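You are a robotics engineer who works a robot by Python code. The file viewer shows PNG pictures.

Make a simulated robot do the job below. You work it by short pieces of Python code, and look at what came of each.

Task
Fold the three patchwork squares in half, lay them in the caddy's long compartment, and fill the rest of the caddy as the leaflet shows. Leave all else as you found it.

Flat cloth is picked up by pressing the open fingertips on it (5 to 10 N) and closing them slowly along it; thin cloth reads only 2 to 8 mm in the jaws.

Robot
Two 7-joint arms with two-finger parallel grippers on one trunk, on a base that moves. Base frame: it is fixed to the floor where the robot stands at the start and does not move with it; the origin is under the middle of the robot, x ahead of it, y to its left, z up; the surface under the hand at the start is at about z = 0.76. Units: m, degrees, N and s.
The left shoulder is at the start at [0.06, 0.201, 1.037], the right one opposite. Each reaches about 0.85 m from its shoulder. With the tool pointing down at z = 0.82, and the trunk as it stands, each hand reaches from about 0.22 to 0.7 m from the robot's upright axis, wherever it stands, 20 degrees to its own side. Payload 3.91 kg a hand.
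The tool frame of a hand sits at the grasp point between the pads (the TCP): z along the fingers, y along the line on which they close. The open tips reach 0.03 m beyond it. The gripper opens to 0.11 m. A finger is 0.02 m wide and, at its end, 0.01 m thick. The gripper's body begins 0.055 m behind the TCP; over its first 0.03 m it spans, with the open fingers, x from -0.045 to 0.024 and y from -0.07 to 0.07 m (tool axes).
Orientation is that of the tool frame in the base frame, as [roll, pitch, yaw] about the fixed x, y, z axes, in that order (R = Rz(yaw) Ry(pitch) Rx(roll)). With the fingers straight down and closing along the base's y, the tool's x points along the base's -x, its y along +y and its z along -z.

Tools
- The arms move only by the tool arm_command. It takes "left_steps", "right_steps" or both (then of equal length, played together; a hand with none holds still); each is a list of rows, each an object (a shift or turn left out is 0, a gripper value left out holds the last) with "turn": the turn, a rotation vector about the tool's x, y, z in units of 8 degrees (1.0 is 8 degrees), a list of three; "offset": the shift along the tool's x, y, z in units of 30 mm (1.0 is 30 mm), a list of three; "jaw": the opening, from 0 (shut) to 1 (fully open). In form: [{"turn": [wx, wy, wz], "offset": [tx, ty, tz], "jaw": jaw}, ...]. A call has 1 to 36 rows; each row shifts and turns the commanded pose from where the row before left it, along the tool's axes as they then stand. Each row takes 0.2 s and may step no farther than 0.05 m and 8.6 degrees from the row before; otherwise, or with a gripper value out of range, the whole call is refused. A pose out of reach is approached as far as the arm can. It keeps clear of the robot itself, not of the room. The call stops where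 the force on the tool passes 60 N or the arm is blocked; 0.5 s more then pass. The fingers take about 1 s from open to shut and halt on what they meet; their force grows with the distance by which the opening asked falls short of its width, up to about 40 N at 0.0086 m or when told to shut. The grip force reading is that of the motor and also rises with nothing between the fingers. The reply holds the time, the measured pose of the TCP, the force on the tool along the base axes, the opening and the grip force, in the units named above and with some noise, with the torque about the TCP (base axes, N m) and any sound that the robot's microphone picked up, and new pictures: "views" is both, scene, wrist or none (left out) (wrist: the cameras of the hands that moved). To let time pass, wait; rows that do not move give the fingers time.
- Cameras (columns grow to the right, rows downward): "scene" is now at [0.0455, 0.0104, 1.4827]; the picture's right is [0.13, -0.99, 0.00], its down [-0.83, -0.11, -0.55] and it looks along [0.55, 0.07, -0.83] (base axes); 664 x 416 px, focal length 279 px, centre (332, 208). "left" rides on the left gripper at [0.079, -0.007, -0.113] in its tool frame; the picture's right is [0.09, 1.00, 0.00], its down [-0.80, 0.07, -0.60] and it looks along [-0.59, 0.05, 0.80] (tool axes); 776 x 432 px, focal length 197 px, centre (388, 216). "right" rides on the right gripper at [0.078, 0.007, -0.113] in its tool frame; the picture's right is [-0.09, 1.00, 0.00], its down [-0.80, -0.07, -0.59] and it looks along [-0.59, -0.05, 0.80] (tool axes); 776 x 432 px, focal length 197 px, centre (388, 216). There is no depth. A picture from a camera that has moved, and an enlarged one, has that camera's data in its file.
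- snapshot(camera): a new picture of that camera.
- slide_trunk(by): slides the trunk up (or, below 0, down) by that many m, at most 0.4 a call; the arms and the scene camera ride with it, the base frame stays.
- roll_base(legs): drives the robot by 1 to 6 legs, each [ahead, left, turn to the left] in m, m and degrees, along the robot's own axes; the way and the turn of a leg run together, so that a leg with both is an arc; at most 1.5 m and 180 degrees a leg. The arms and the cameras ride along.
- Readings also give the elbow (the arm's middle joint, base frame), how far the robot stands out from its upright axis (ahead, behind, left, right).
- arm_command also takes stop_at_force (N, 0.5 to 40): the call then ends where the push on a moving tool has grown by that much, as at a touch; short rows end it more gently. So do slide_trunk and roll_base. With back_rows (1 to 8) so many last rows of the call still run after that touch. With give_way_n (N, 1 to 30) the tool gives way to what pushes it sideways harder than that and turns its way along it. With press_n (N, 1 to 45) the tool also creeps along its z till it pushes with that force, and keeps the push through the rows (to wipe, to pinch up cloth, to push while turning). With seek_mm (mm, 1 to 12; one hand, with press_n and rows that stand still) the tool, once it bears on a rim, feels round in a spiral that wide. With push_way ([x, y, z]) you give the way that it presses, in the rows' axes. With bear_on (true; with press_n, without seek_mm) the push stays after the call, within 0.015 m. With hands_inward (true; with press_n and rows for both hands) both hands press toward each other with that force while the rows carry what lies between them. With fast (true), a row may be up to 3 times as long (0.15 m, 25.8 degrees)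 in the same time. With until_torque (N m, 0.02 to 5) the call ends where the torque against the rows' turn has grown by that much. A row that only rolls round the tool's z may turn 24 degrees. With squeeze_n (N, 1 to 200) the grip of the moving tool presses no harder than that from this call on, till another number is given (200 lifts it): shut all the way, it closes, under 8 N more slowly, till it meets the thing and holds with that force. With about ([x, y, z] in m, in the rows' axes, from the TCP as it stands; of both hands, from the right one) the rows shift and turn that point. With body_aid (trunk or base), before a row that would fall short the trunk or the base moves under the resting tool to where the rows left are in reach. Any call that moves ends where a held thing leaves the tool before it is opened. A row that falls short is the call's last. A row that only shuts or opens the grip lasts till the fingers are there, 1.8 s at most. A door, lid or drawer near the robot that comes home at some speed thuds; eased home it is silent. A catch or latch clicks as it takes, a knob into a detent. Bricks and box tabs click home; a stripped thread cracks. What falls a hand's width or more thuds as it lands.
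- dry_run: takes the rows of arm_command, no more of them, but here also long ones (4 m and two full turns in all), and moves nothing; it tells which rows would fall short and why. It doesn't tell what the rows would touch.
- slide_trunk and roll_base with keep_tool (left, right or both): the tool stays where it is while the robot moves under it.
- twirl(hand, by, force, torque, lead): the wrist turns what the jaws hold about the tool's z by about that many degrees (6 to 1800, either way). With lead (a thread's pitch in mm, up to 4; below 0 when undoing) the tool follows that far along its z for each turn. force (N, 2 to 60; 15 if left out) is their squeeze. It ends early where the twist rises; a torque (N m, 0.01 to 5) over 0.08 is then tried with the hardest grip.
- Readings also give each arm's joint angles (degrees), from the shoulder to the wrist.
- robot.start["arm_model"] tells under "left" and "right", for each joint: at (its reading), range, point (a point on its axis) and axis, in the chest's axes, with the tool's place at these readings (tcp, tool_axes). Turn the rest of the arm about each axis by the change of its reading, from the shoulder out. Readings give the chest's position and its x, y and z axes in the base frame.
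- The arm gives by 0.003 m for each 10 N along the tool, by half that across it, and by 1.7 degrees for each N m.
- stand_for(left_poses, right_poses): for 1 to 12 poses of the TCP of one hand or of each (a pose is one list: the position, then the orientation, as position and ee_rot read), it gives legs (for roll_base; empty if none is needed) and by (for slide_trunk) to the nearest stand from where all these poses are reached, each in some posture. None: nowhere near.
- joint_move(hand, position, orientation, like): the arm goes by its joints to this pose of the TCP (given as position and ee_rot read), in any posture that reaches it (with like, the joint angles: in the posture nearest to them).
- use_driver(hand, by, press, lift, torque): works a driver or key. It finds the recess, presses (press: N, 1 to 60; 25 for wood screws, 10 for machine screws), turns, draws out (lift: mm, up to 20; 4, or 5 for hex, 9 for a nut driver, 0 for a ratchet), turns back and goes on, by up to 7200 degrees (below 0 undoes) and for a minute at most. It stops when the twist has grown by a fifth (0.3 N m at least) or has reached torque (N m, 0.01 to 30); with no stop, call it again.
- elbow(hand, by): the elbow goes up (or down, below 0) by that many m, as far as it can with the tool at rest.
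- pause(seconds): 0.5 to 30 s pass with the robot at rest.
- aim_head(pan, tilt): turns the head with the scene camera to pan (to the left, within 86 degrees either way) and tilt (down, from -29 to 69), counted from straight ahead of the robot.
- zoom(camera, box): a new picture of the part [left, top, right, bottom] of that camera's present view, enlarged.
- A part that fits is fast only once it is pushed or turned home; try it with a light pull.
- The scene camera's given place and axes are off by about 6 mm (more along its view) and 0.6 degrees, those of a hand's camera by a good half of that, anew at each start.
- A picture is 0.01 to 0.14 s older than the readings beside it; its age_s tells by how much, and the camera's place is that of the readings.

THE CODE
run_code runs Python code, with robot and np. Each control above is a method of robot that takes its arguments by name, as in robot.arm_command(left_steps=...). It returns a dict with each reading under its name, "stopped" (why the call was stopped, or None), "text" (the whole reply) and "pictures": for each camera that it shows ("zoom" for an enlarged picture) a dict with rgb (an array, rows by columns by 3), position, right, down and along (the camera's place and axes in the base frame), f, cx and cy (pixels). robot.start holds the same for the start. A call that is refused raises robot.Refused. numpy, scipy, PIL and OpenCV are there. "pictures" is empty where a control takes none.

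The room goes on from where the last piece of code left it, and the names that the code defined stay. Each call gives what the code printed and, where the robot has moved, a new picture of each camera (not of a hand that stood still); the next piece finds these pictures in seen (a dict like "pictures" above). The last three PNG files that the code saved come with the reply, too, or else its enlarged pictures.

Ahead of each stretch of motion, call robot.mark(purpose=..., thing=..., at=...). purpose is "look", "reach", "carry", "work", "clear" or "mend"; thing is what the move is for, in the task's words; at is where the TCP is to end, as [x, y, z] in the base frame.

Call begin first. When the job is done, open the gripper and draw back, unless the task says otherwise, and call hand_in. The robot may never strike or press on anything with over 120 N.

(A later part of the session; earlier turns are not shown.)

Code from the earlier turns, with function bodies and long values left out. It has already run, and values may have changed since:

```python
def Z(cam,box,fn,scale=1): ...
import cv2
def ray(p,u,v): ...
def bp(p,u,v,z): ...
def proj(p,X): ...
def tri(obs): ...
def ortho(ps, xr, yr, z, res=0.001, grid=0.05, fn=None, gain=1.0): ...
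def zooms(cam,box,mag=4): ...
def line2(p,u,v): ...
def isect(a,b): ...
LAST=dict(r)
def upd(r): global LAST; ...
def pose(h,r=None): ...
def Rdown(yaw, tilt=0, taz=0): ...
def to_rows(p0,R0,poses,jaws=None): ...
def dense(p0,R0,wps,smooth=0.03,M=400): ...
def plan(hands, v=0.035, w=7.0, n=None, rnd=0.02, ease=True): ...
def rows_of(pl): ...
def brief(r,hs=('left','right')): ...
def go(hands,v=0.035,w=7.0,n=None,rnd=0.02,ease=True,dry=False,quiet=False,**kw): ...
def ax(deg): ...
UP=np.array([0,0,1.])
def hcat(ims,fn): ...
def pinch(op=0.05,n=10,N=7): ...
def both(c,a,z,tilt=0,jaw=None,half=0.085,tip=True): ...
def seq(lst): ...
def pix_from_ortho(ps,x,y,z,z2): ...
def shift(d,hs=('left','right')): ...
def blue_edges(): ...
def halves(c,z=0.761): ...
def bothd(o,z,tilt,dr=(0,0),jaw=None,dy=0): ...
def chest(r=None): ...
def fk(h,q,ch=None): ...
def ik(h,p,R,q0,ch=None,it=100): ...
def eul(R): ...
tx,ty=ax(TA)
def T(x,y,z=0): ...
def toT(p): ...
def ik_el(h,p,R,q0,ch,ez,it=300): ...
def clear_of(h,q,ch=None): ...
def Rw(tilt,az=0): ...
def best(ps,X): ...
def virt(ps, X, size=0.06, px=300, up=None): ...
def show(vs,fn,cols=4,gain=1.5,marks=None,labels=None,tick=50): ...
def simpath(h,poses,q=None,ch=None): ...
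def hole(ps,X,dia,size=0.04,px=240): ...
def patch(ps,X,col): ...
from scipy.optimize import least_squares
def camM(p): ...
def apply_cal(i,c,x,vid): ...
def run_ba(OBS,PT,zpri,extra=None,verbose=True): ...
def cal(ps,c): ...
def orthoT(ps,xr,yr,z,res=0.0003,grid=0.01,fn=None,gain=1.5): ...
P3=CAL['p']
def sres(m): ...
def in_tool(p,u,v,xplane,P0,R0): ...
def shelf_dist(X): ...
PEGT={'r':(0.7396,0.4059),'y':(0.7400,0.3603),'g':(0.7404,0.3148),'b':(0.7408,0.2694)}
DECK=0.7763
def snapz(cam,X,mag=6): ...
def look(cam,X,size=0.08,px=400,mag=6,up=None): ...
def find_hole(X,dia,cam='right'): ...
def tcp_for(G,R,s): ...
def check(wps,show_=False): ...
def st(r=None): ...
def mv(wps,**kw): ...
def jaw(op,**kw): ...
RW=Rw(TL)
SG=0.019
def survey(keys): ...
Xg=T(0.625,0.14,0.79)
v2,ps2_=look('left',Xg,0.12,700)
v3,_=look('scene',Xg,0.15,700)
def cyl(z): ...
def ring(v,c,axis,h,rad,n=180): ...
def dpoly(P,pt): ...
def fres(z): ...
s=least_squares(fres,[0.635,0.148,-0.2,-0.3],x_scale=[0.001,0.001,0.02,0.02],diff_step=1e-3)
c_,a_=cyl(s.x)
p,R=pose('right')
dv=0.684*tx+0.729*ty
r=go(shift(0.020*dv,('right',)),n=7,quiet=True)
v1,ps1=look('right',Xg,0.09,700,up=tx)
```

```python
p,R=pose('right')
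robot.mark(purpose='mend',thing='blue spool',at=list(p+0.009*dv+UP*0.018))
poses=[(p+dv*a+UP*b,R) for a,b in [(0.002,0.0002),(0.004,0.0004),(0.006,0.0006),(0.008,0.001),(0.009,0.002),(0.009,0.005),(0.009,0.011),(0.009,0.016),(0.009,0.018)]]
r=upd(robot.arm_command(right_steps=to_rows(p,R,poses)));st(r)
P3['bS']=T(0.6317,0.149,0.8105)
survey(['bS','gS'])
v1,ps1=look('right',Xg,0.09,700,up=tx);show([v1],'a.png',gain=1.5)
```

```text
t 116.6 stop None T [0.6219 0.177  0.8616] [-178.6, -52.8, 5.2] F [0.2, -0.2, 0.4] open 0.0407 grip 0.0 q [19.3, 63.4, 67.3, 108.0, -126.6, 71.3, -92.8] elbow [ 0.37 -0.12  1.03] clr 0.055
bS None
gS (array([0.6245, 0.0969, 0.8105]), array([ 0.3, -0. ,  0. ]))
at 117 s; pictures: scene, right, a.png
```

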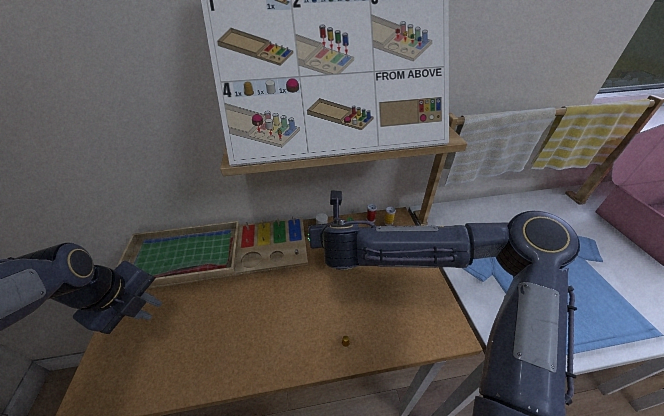

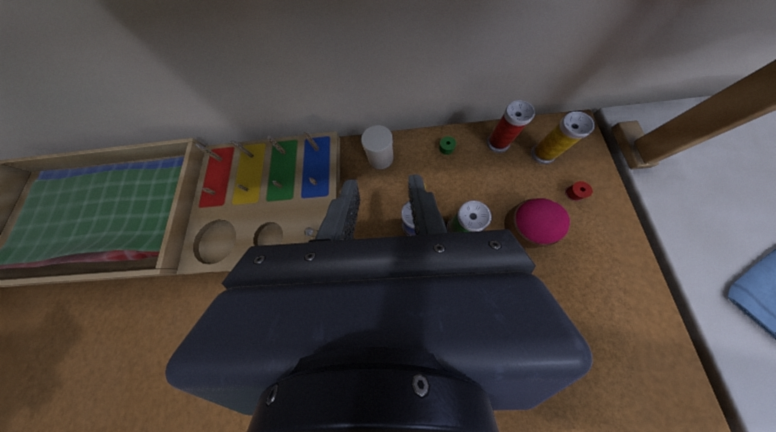

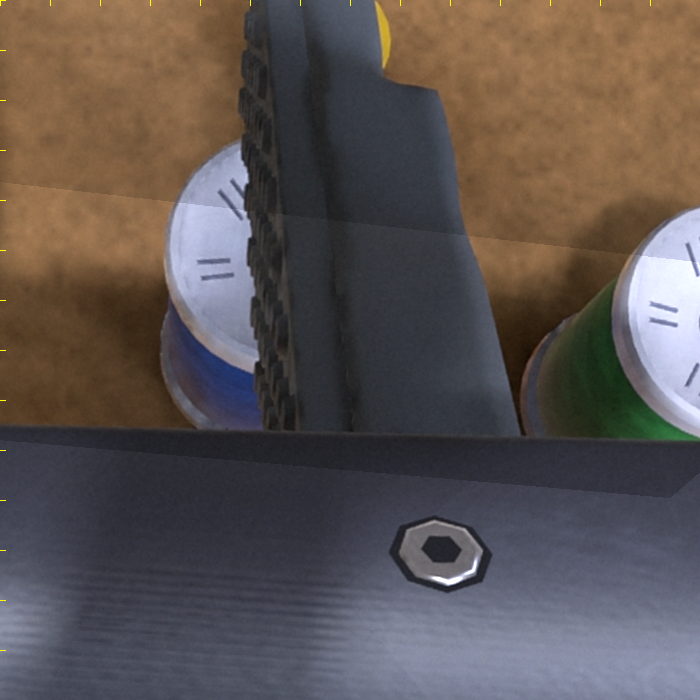

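```python
def fit_circle(v,pts,z,rad=None):
    Pp=np.array([bp(v,u,w,z)[:2] for u,w in pts]);c0=Pp.mean(0)
    if rad is None:
        s=least_squares(lambda x:np.linalg.norm(Pp-x[:2],axis=1)-x[2],[*c0,0.015],x_scale=0.001);return np.array([*s.x[:2],z]),s.x[2],s.fun
    return None
Pp=np.array([bp(v1,u,w,0.8165)[:2] for u,w in [(165,252),(240,142),(180,190),(188,318),(252,362)]])
s=least_squares(lambda x:np.linalg.norm(Pp-x,axis=1)-0.0143,T(0.6317,0.149)[:2],x_scale=0.001);print(toT([*s.x,0]),s.fun)
P3['bS']=np.array([*s.x,0.8105])
G=np.array([*s.x,0.808]);tg=tcp_for(G,RW,SG)
robot.mark(purpose='reach',thing='blue spool',at=list(tg))
mv([(tg+UP*0.034-0.008*tx,RW)],v=0.012)
survey(['bS','gS'])
```

```text
[0.6304 0.1497 0.    ] [ 0.0001 -0.0003  0.0001  0.0001 -0.0003]
t 118.0 stop None T [0.6067 0.149  0.8533] [179.5, -53.1, 6.7] F [-0.2, 0.0, 0.0] open 0.0407 grip 0.2 q [24.3, 61.5, 67.5, 113.1, -128.0, 70.5, -92.2] elbow [ 0.35 -0.14  1.03] clr 0.066
bS (array([0.6305, 0.1498, 0.8105]), array([0.1, 0.1, 0. ]))
gS (array([0.6241, 0.0968, 0.8105]), array([-0. , -0.1,  0. ]))
at 118 s; pictures: scene, right, 461_zoom.png, 463_zoom.png
```

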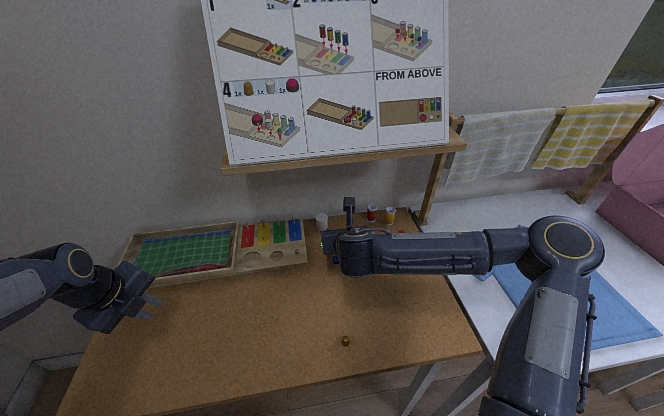

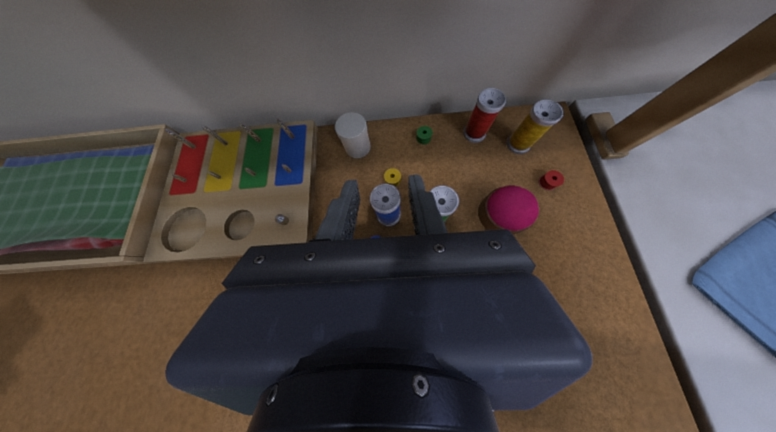

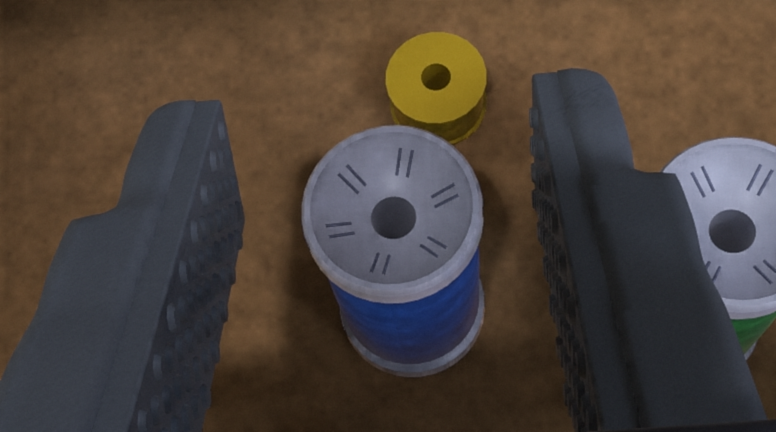

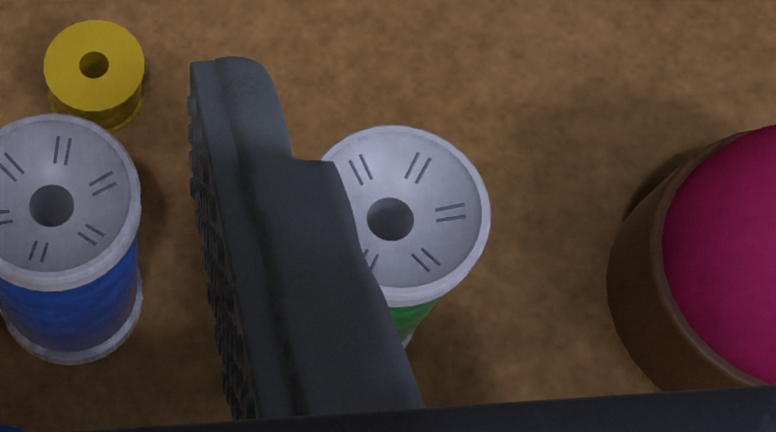

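```python
mv([(tg,RW)],v=0.01,stop_at_force=3)
survey(['bS'])
if LAST['stopped'] is None:
    jaw(0,squeeze_n=12)
    survey(['bS'])
v1,_=look('right',G,0.08,500,up=tx);show([v1],'a.png',gain=1.5)
```

```text
t 119.9 stop None T [0.6154 0.1502 0.8194] [-179.7, -53.1, 6.0] F [0.1, -0.2, 0.6] open 0.0407 grip 0.1 q [24.4, 65.8, 63.8, 112.0, -133.7, 69.2, -89.9] elbow [ 0.36 -0.14  1.01] clr 0.098
bS (array([0.6306, 0.15  , 0.8105]), array([0.3, 0.3, 0. ]))
t 121.4 stop None T [0.6156 0.1506 0.8196] [-179.9, -52.8, 6.2] F [-0.1, -0.2, 0.3] open 0.0277 grip 8.2 q [24.2, 65.6, 63.7, 111.8, -133.2, 69.2, -90.1] elbow [ 0.36 -0.14  1.01] clr 0.098
bS (array([0.6305, 0.1512, 0.8105]), array([0.1, 1.4, 0. ]))
at 121 s; pictures: scene, right, a.png
```

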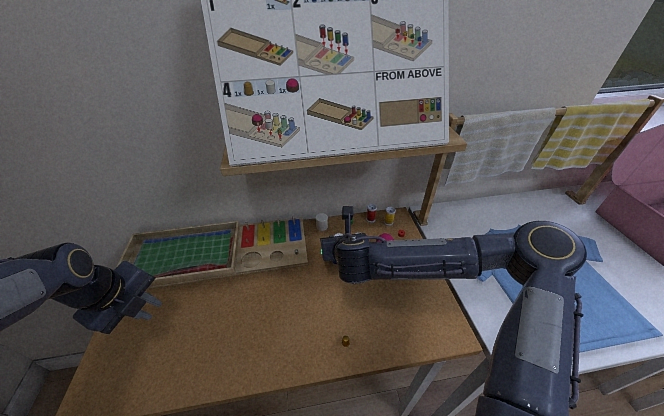

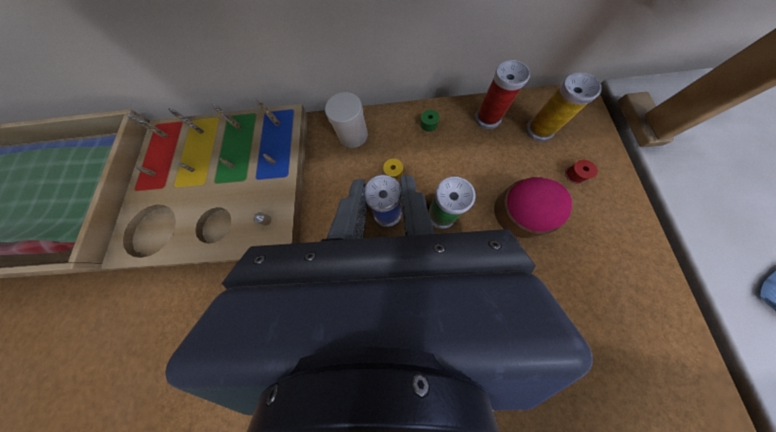

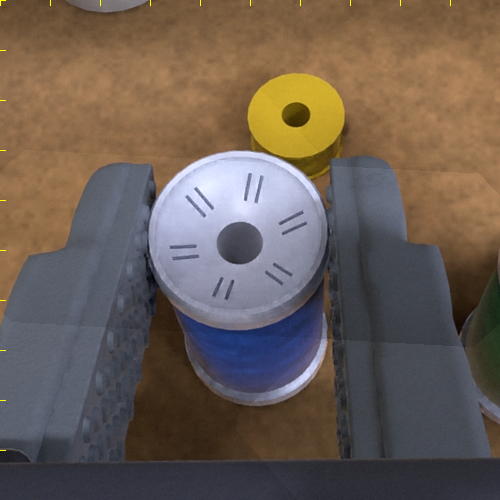

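```python
HELD={}
def set_held(k,dia,zb=0.76):
    h=find_hole(P3[k],dia);p,R=pose('right')
    HELD.update(k=k,dia=dia,hole=R.inv().apply(h-p),bot=R.inv().apply(np.array([h[0],h[1],zb])-p),R=R);print('held',HELD['hole']*1000,HELD['bot']*1000)
def held_now():
    p,R=pose('right');X=p+R.apply(HELD['hole']);ps=[snapz('right',X)];uv,v=hole(ps,X,HELD['dia'],size=0.03,px=240)
    if uv is None: print('hole not found');return None
    h=bp(v,uv[0],uv[1],X[2]);print('hole T',toT(h),'slip mm',np.round(toT(h-X)*1000,1),'bottom T',toT(p+R.apply(HELD['bot'])));return h
def caddy_check(cols='rygb'):
    out=[]
    for c in cols:
        X=P3[c+'P'];ps=[snapz('right',X+d*tx) for d in (-0.03,0,0.03)];o=patch(ps,X,c)
        if o and o[3]>0.95 and 0.034<o[1]<0.037 and 0.086<o[2]<0.091: out.append(toT(o[0]-X)[:2]);print(' patch',c,np.round(out[-1]*1000,1))
    return np.mean(out,0) if out else None
def over(xy,zb,R): return T(xy[0],xy[1],zb)-R.apply(HELD['bot'])
set_held('bS',0.0074)
p,R=pose('right');hov=over(PEGT['b'],0.8155,RW)
robot.mark(purpose='carry',thing='blue spool',at=list(over(PEGT['b'],DECK,RW)))
wp=[(p+UP*0.032,RW),(hov-0.04*tx-0.025*ty+UP*0.001,RW),(hov,RW)];check(wp)
mv(wp,v=0.022)
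held_now();caddy_check('ryg')
def twoview(X,size=0.09,px=600,marks=None):
    a,_=look('right',X,size,px,up=tx);b,_=look('left',X,size,px);show([a,b],'a.png',cols=2,gain=1.6,marks=marks);return a,b
va,vb=twoview(T(*PEGT['b'],0.825),marks=[T(*PEGT['b'],0.8103)])
```

```text
held [ 1.7517 -0.548  17.3601] [-38.473   -0.4947  47.8923]
sim: clear 0.022 end q [  -1.   74.   63.   75. -124.   68. -105.] q6 min 68.0 elbow [ 0.42 -0.01  1.01]
t 124.6 stop None T [0.726  0.2676 0.875 ] [-179.9, -53.2, 5.7] F [0.0, -0.2, 0.1] open 0.0277 grip 8.2 q [-0.5, 73.8, 62.6, 75.6, -124.5, 67.6, -104.4] elbow [ 0.42 -0.01  1.01] clr 0.022
hole not found
at 125 s; pictures: scene, right, a.png
```

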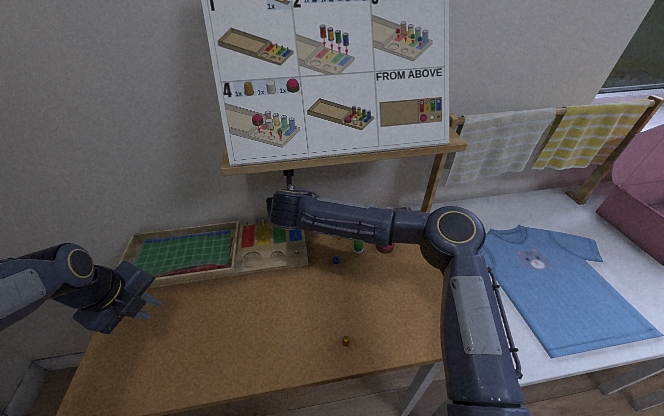

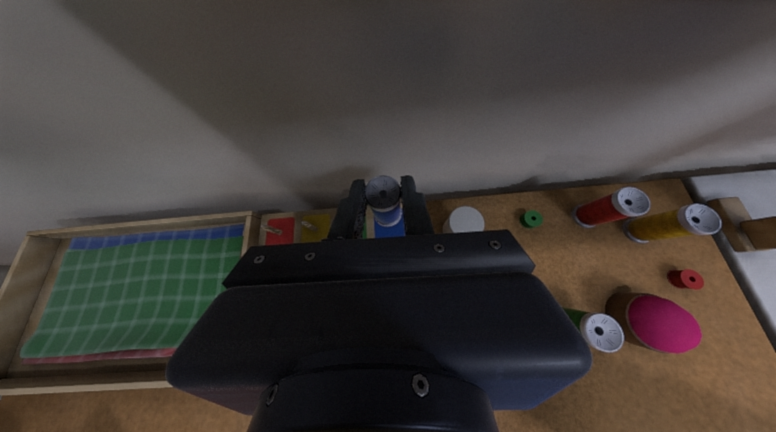

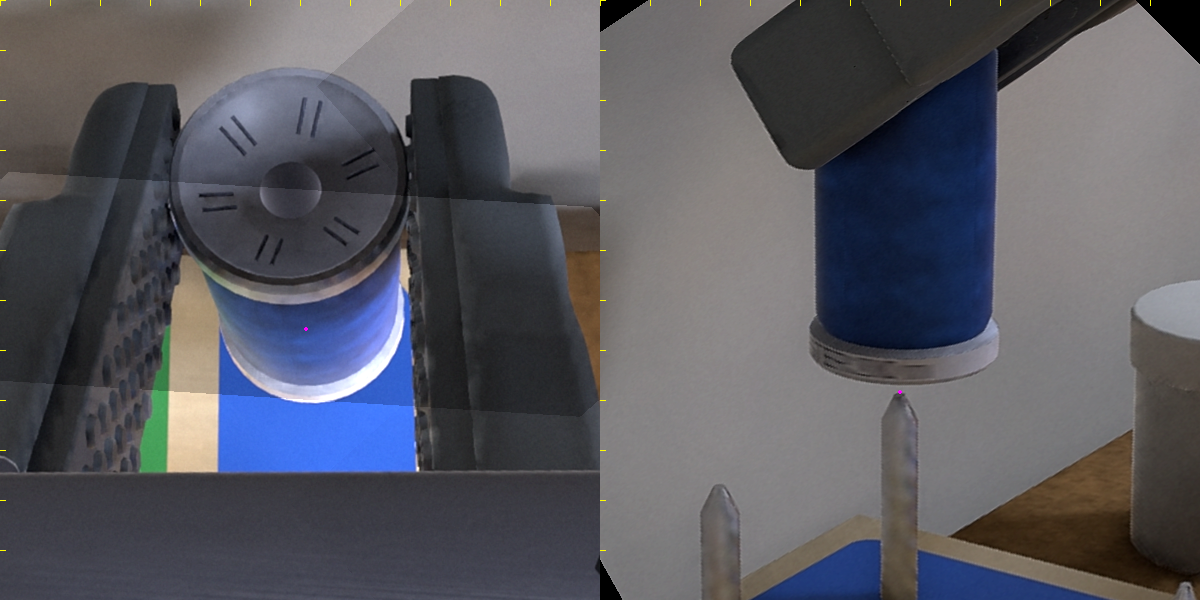

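```python
def lower(xy,R,zb=DECK,extra=0.0015,F=4,corr=(0,0),v=0.008):
    p,_=pose('right');e=over((xy[0]+corr[0],xy[1]+corr[1]),zb-extra,R);m=e.copy();m[2]=p[2]-0.003
    r=mv([(m,R),(e,R)],v=v,rnd=0.002,stop_at_force=F)
    p,Rn=pose('right');print('bottom now',toT(p+Rn.apply(HELD['bot'])));return r
r=lower(PEGT['b'],RW)
va,vb=twoview(T(*PEGT['b'],0.80))
```

```text
t 126.9 stop None T [0.7251 0.269  0.8352] [180.0, -53.2, 6.3] F [0.3, -0.7, 1.5] open 0.0277 grip 8.3 q [0.7, 77.0, 60.2, 77.0, -128.6, 65.6, -100.9] elbow [ 0.42 -0.01  0.99] clr 0.061
bottom now [0.7404 0.2695 0.7757]
at 127 s; pictures: scene, right, a.png
```

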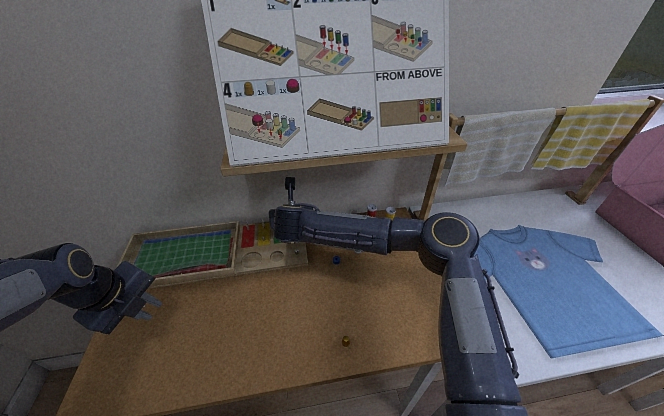

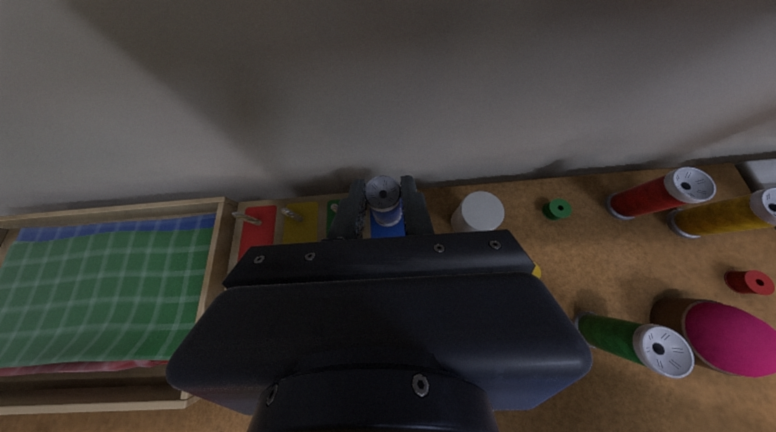

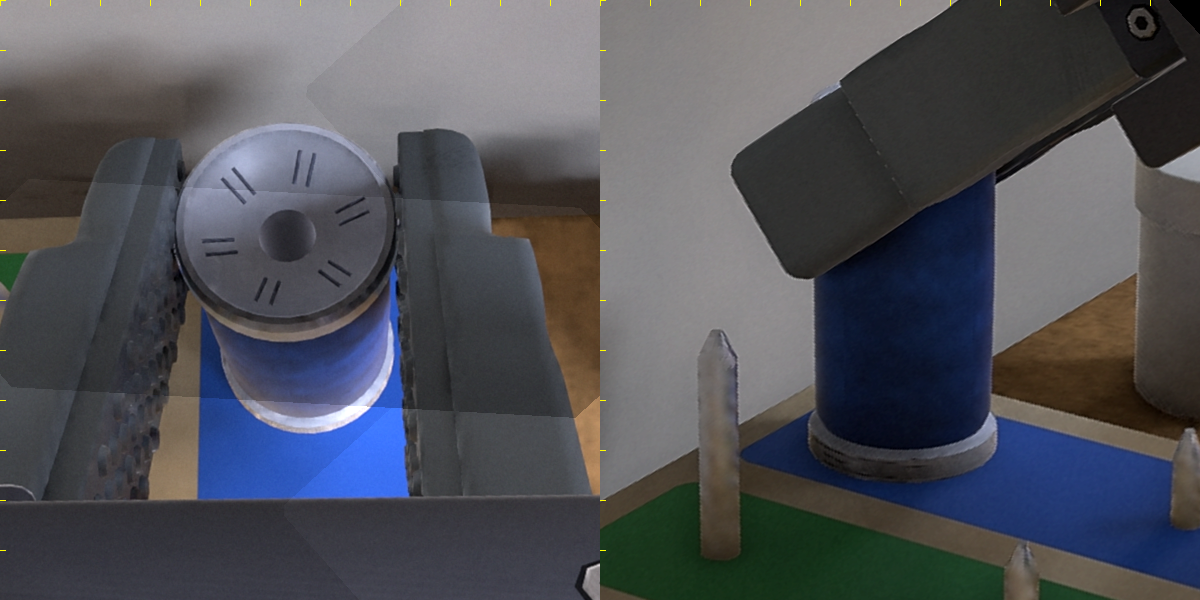

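```python
def release_and_go(op,thing,nxt,wps,back=0.04,v=0.028,up=0.0,**kw):
    p,R=pose('right');b=p-R.apply([0,0,back])+UP*up
    robot.mark(purpose='clear',thing=thing,at=list(b))
    r=upd(robot.arm_command(right_steps=[{'jaw':float(op/0.11)}]))
    print('opened',r['right_opening'],r['right_contact_force'])
    p,R=pose('right');allw=[(b,R)]+wps;check(allw)
    pl_=plan({'right':allw},v=v,rnd=0.012);rows=rows_of(pl_)['right_steps'];poses=pl_['right'][0]
    robot.mark(purpose='reach',thing=nxt,at=list(wps[-1][0]))
    r=upd(robot.arm_command(right_steps=rows,**kw));st(r);return r
def spool_tg(k): return tcp_for([P3[k][0],P3[k][1],0.808],RW,SG)
tg=spool_tg('gS');pre=tg-RW.apply([0,0,0.036])+UP*0.008
r=release_and_go(0.036,'blue spool','green spool',[(T(0.61,0.17,0.868),RW,0.042),(pre,RW)])
survey(['gS','yS','rS']);caddy_check('ryg')
```

```text
opened 0.0358 [-0.2, -0.3, -0.1]
sim: clear 0.051 end q [  35.   56.   69.  120. -128.   65.  -92.] q6 min 65.0 elbow [ 0.31 -0.19  1.04]
t 130.8 stop None T [0.5815 0.0969 0.8483] [-179.9, -52.7, 6.4] F [0.0, 0.0, 0.1] open 0.0418 grip 0.1 q [35.5, 56.8, 69.9, 120.3, -128.1, 65.5, -92.8] elbow [ 0.31 -0.19  1.04] clr 0.077
gS (array([0.6243, 0.0969, 0.8105]), array([ 0.2, -0.1,  0. ]))
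yS (array([ 0.712 , -0.0205,  0.8105]), array([ 0.3, -0.1,  0. ]))
rS (array([0.7341, 0.0307, 0.8105]), array([ 0.2, -0. ,  0. ]))
 patch r [ 0.  -0.7]
 patch y [-0.2 -0.4]
 patch g [-0.7 -0.4]
at 131 s; pictures: scene, right, 553_zoom.png, 555_zoom.png, 557_zoom.png
```

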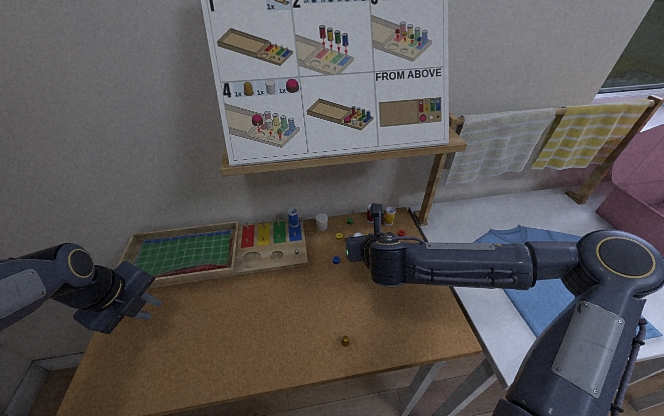

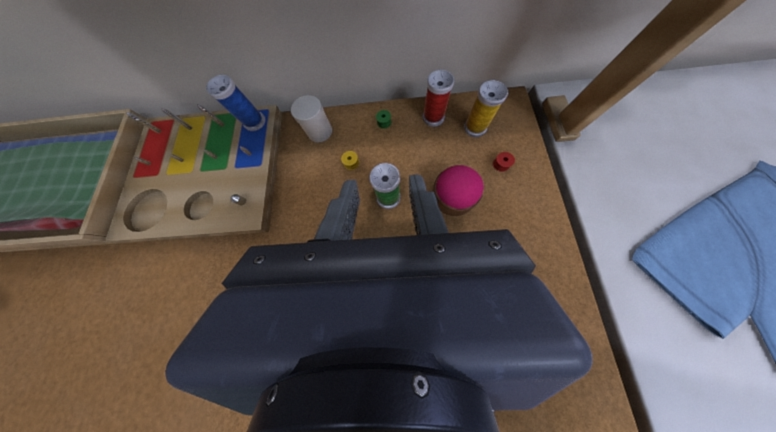

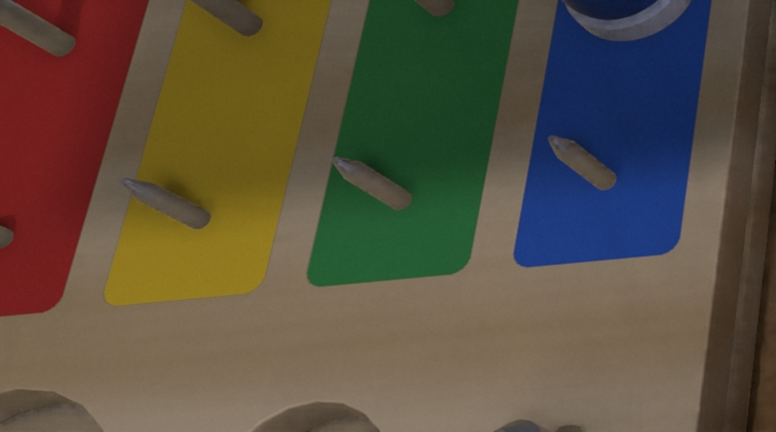

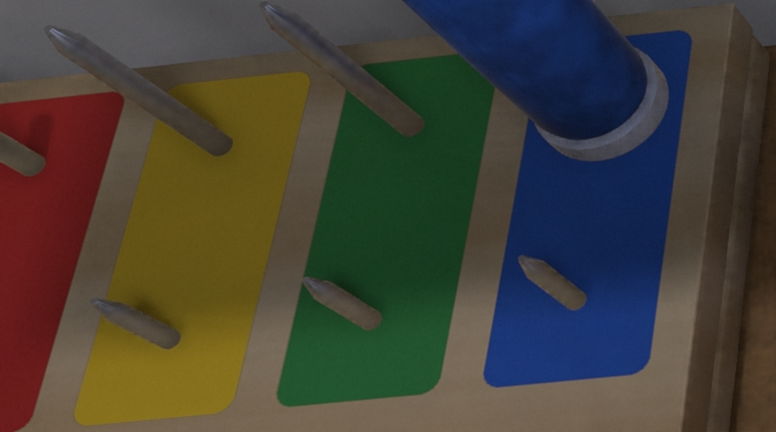

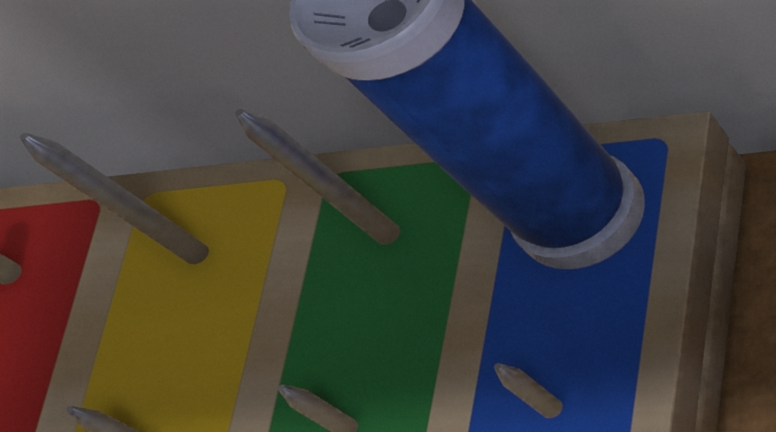

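```python
def grip_spool(k):
    tg=spool_tg(k)-0.0005*ty
    r=mv([(tg,RW)],v=0.012,stop_at_force=3)
    h=find_hole(P3[k],0.0074)
    if r['stopped'] or h is None or np.linalg.norm(h-P3[k])>0.003: print('CHECK',h);return False
    r=jaw(0,squeeze_n=12)
    if not 0.025<r['right_opening']<0.030: print('CHECK opening');return False
    set_held(k,0.0074);return True
def carry_spool(c,name,via=()):
    p,R=pose('right');hov=over(PEGT[c],0.8155,RW)
    robot.mark(purpose='carry',thing=name,at=list(over(PEGT[c],DECK,RW)))
    wp=[(p+UP*0.035,RW)]+[(T(*x),RW) for x in via]+[(hov-0.045*tx-0.014*ty+UP*0.001,RW),(hov,RW)];check(wp)
    mv(wp,v=0.026,rnd=0.015)
    p,R=pose('right');print('bottom',toT(p+R.apply(HELD['bot'])),'peg',PEGT[c])
    return twoview(T(*PEGT[c],0.825),marks=[T(*PEGT[c],0.8103),p+R.apply(HELD['bot']),p+R.apply(HELD['hole'])])
if grip_spool('gS'): va,vb=carry_spool('g','green spool',via=[(0.625,0.14,0.875)])
```

```text
t 132.8 stop None T [0.6091 0.0967 0.8196] [179.9, -53.1, 6.0] F [0.0, 0.0, 0.2] open 0.0418 grip 0.0 q [33.8, 62.1, 65.6, 115.5, -133.8, 64.2, -92.8] elbow [ 0.33 -0.18  1.01] clr 0.098
t 134.3 stop None T [0.6086 0.097  0.82  ] [179.8, -53.0, 6.1] F [0.3, 0.3, 2.2] open 0.0274 grip 10.0 q [33.7, 62.0, 65.5, 115.5, -133.6, 64.2, -92.9] elbow [ 0.33 -0.18  1.01] clr 0.098
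held [ 1.7677 -0.4221 18.0939] [-38.5808  -0.5282  48.4984]
sim: clear 0.022 end q [  -7.   77.   62.   69. -124.   69. -105.] q6 min 64.0 elbow [0.43 0.03 1.01]
t 138.0 stop None T [0.7246 0.3141 0.8764] [-179.6, -53.2, 6.0] F [-0.2, -0.2, -0.1] open 0.0274 grip 10.4 q [-6.9, 76.9, 62.3, 69.9, -124.7, 69.0, -104.3] elbow [0.43 0.03 1.01] clr 0.022
bottom [0.7403 0.3149 0.8165] peg (0.7404, 0.3148)
at 138 s; pictures: scene, right, a.png
```

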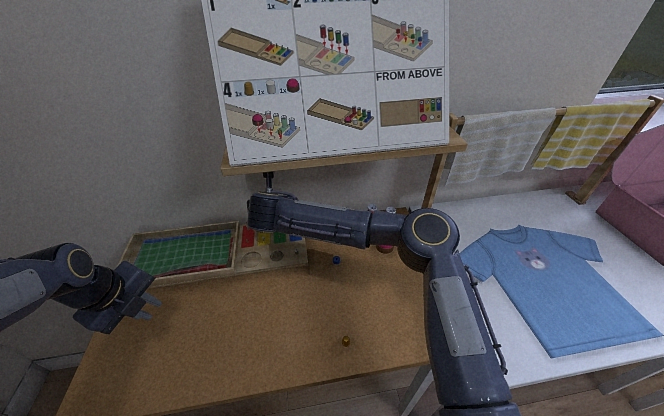

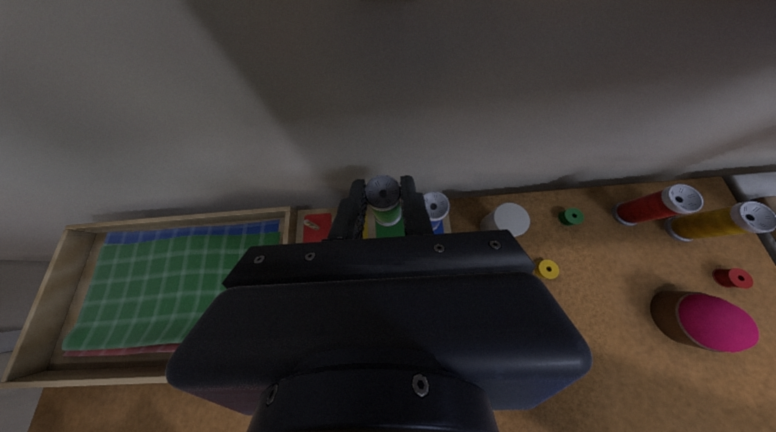

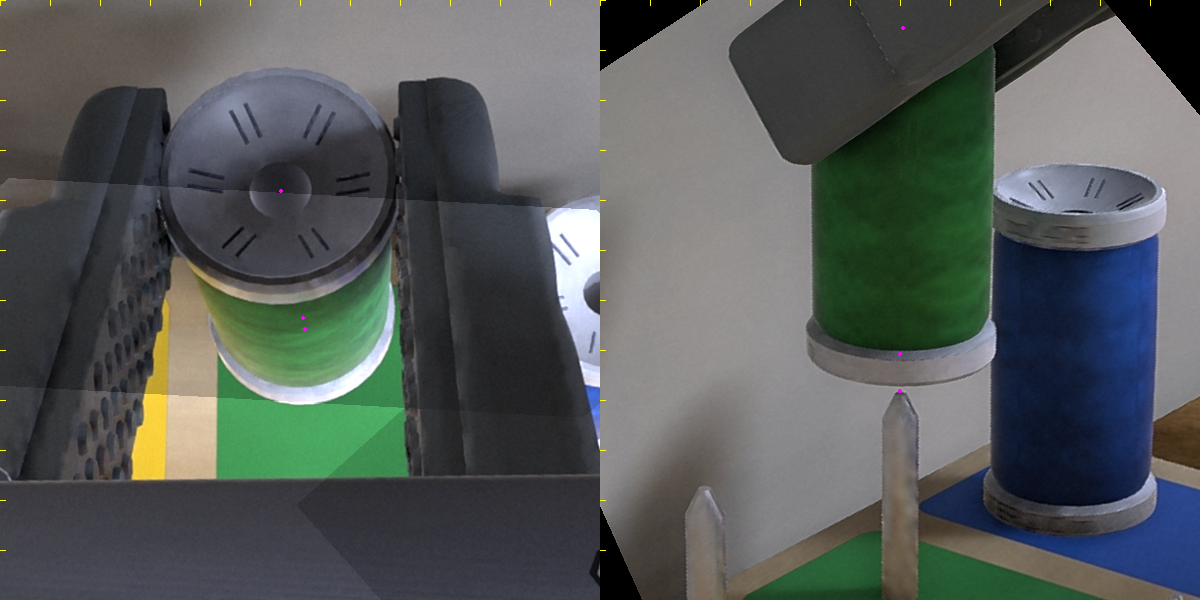

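```python
r=lower(PEGT['g'],RW)
p,R=pose('right');zb=(p+R.apply(HELD['bot']))[2]
va,vb=twoview(T(*PEGT['g'],0.80))
if zb<DECK+0.0015:
    tg=spool_tg('yS');pre=tg-RW.apply([0,0,0.036])+UP*0.008
    r=release_and_go(0.0335,'green spool','yellow spool',[(T(0.665,0.2,0.865),RW,0.040),(pre+0.03*ty+UP*0.008-0.006*tx,RW),(pre,RW)],v=0.032)
    survey(['yS','rS'])
```

```text
t 140.2 stop None T [0.7246 0.3141 0.8361] [179.6, -53.1, 6.6] F [0.4, -0.2, 2.5] open 0.0274 grip 9.9 q [-5.9, 80.2, 59.9, 71.0, -128.4, 67.4, -100.9] elbow [0.43 0.03 0.99] clr 0.061
bottom now [0.7402 0.3144 0.7761]
opened 0.0333 [0.2, -0.1, 0.1]
sim: clear 0.050 end q [  46.   57.   68.  101. -120.   45. -116.] q6 min 45.0 elbow [ 0.27 -0.22  1.03]
t 144.5 stop None T [ 0.6679 -0.0199  0.8478] [-179.6, -52.7, 6.0] F [0.2, 0.2, 0.2] open 0.0403 grip 0.0 q [45.9, 57.1, 68.6, 101.2, -120.0, 45.5, -116.2] elbow [ 0.27 -0.22  1.03] clr 0.069
yS (array([ 0.7121, -0.0203,  0.8105]), array([0.4, 0.1, 0. ]))
rS (array([0.7342, 0.0309, 0.8105]), array([0.4, 0.2, 0. ]))
at 145 s; pictures: scene, right, a.png
```

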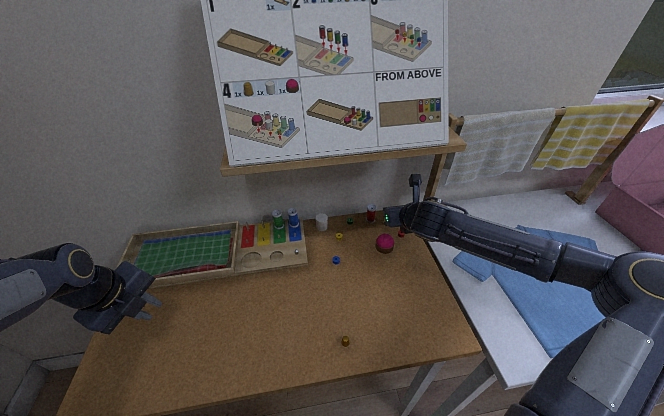

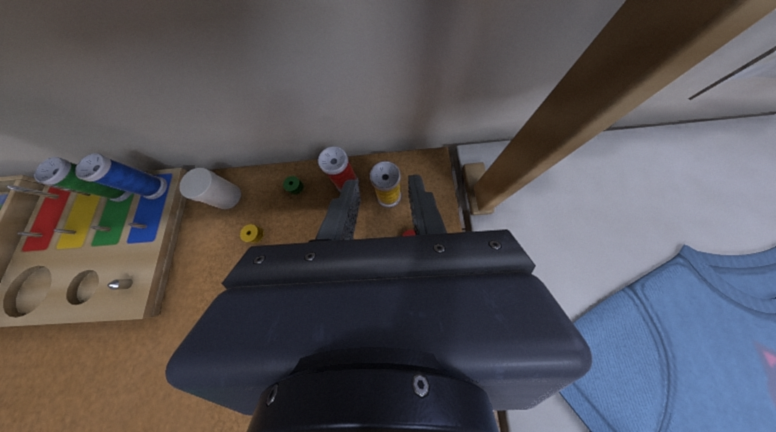

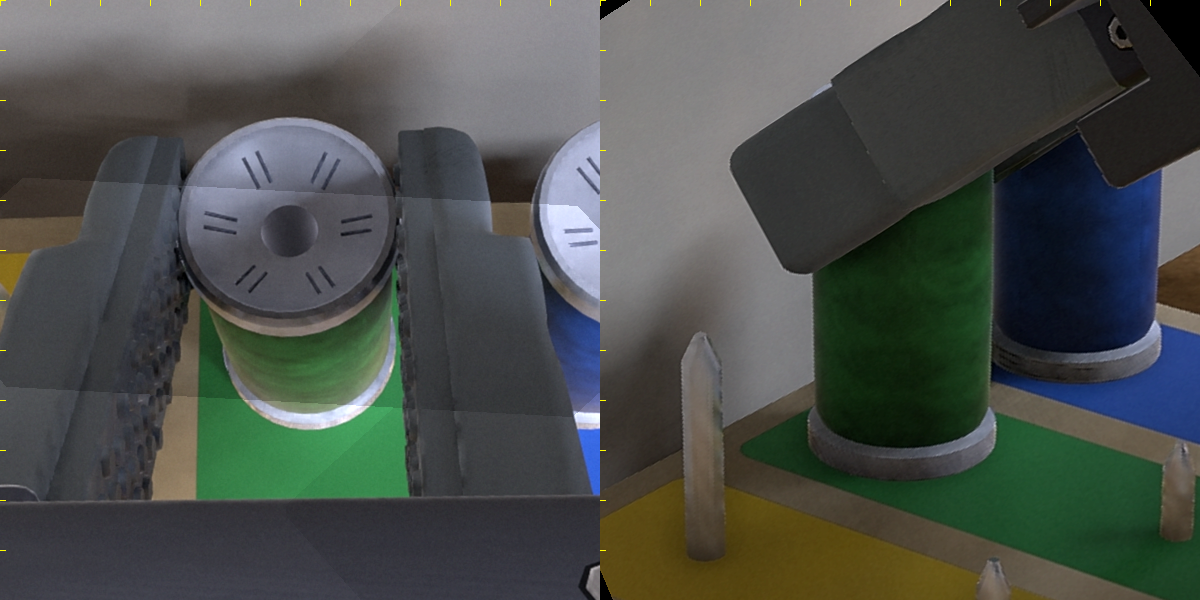

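```python
if grip_spool('yS'): va,vb=carry_spool('y','yellow spool',via=[(0.668,0.0,0.874),(0.672,0.15,0.876)])
```

```text
t 146.5 stop None T [ 0.6965 -0.0206  0.8201] [-179.8, -53.1, 5.6] F [-0.1, -0.5, 0.2] open 0.0403 grip 0.1 q [42.7, 62.2, 65.6, 95.4, -124.1, 44.3, -116.3] elbow [ 0.29 -0.21  1.  ] clr 0.083
t 147.9 stop None T [ 0.696  -0.0204  0.8195] [-179.9, -53.1, 5.7] F [0.0, -0.3, 0.1] open 0.0275 grip 7.9 q [42.8, 62.2, 65.5, 95.6, -124.4, 44.3, -116.0] elbow [ 0.29 -0.21  1.  ] clr 0.085
held [ 2.2434 -0.174  17.8952] [-38.1803  -0.121   48.2462]
sim: clear 0.023 end q [ -15.   80.   61.   61. -124.   69. -105.] q6 min 45.0 elbow [0.43 0.08 1.  ]
t 152.9 stop None T [0.7239 0.3599 0.8754] [180.0, -53.1, 6.3] F [0.0, -0.1, -0.1] open 0.0274 grip 8.1 q [-14.3, 79.8, 60.5, 62.3, -123.7, 69.2, -104.5] elbow [0.43 0.08 1.01] clr 0.023
bottom [0.7396 0.3601 0.8159] peg (0.74, 0.3603)
at 153 s; pictures: scene, right, a.png
```

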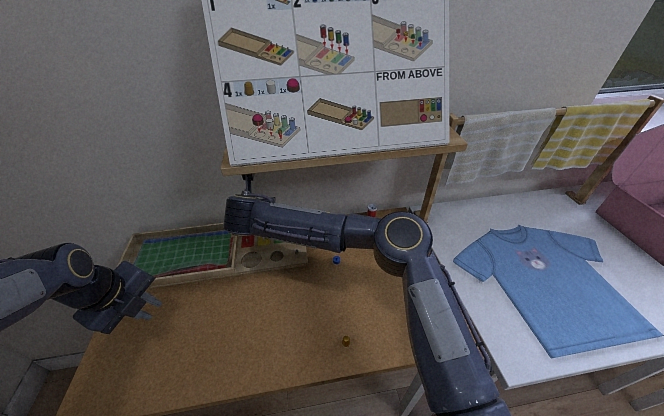

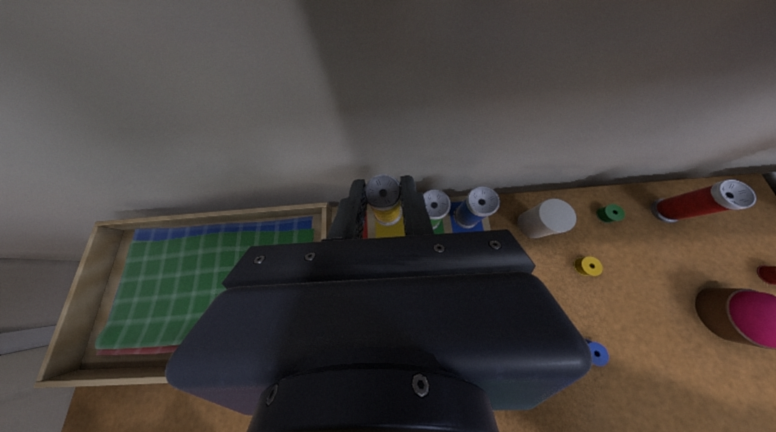

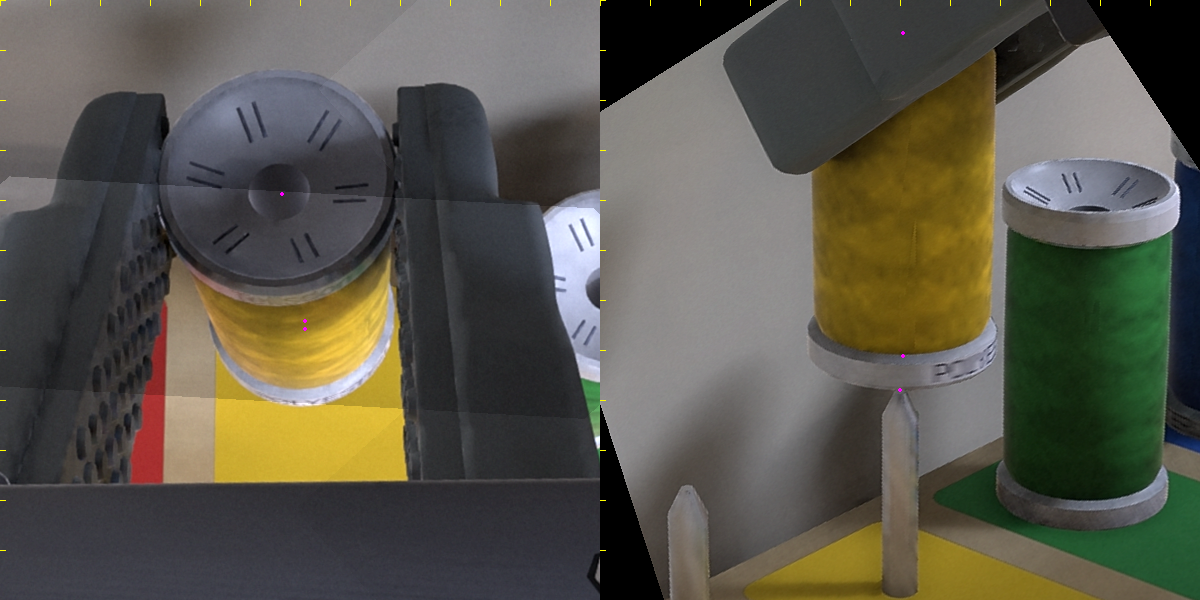

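```python
r=lower(PEGT['y'],RW)
p,R=pose('right');zb=(p+R.apply(HELD['bot']))[2]
va,vb=twoview(T(*PEGT['y'],0.80))
if zb<DECK+0.0015:
    tg=spool_tg('rS');pre=tg-RW.apply([0,0,0.036])+UP*0.008
    r=release_and_go(0.0335,'yellow spool','red spool',[(T(0.68,0.25,0.865),RW,0.042),(pre+0.03*ty+UP*0.008-0.006*tx,RW),(pre,RW)],v=0.032)
    survey(['rS'])
```

```text
t 154.9 stop None T [0.7242 0.3603 0.8353] [-179.9, -53.2, 6.2] F [0.6, -0.1, 1.9] open 0.0275 grip 8.4 q [-13.1, 83.0, 58.5, 63.5, -127.1, 67.4, -100.7] elbow [0.43 0.08 0.99] clr 0.062
bottom now [0.74   0.3605 0.7758]
opened 0.0335 [-0.1, -0.6, 0.1]
sim: clear 0.050 end q [  36.   59.   65.   97. -122.   49. -111.] q6 min 49.0 elbow [ 0.31 -0.19  1.03]
t 159.5 stop None T [0.6902 0.0308 0.8503] [-180.0, -53.0, 6.3] F [-0.3, 0.1, 0.1] open 0.0425 grip 0.1 q [36.1, 59.3, 65.7, 97.5, -121.9, 49.7, -111.8] elbow [ 0.31 -0.19  1.02] clr 0.058
rS (array([0.7341, 0.0309, 0.8105]), array([0.3, 0.2, 0. ]))
at 160 s; pictures: scene, right, a.png
```

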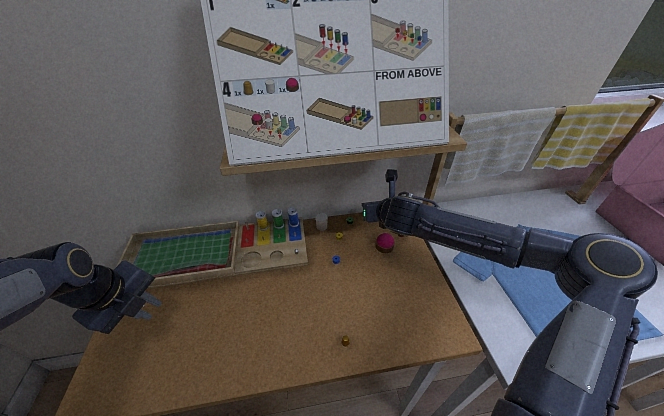

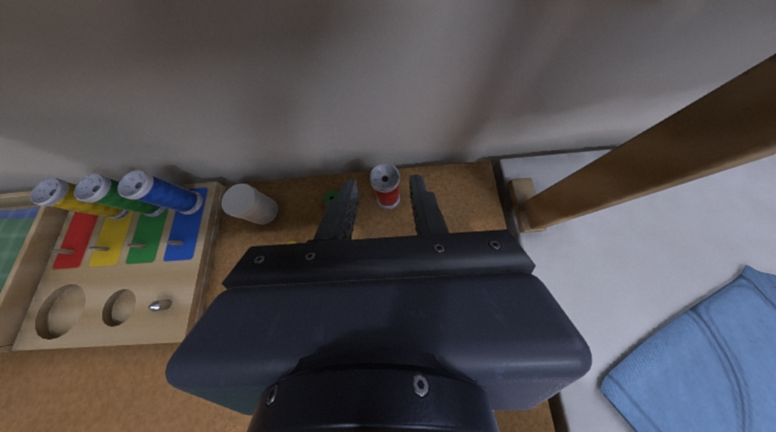

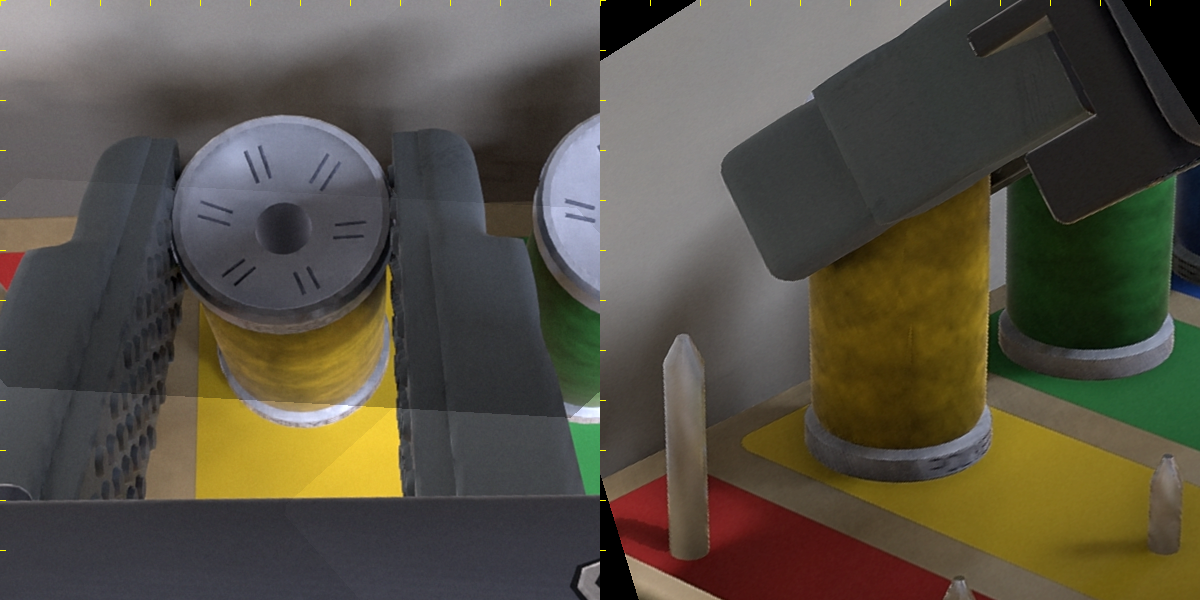

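```python
if grip_spool('rS'): va,vb=carry_spool('r','red spool',via=[(0.688,0.09,0.875),(0.676,0.22,0.876)])
```

```text
t 161.6 stop None T [0.7184 0.0307 0.8191] [-180.0, -53.0, 6.3] F [-0.1, 0.2, 0.2] open 0.0425 grip 0.0 q [33.8, 64.9, 62.8, 91.4, -125.6, 47.5, -112.7] elbow [ 0.33 -0.18  1.  ] clr 0.078
t 163.1 stop None T [0.7183 0.0305 0.8187] [-179.9, -52.7, 6.2] F [-0.1, 0.0, 0.3] open 0.0277 grip 11.0 q [33.7, 64.8, 62.7, 91.3, -124.9, 47.4, -113.1] elbow [ 0.33 -0.18  1.  ] clr 0.078
held [ 2.9326 -0.4444 17.3122] [-37.2725  -0.3909  47.9402]
sim: clear 0.027 end q [ -22.   84.   60.   52. -123.   69. -107.] q6 min 48.0 elbow [0.42 0.13 1.  ]
t 167.7 stop None T [0.725  0.406  0.8731] [179.8, -53.1, 5.9] F [-0.1, 0.0, 0.1] open 0.0277 grip 10.8 q [-22.4, 83.6, 59.0, 51.9, -122.5, 68.9, -105.7] elbow [0.42 0.13 1.  ] clr 0.027
bottom [0.7409 0.4061 0.8145] peg (0.7396, 0.4059)
at 168 s; pictures: scene, right, a.png
```

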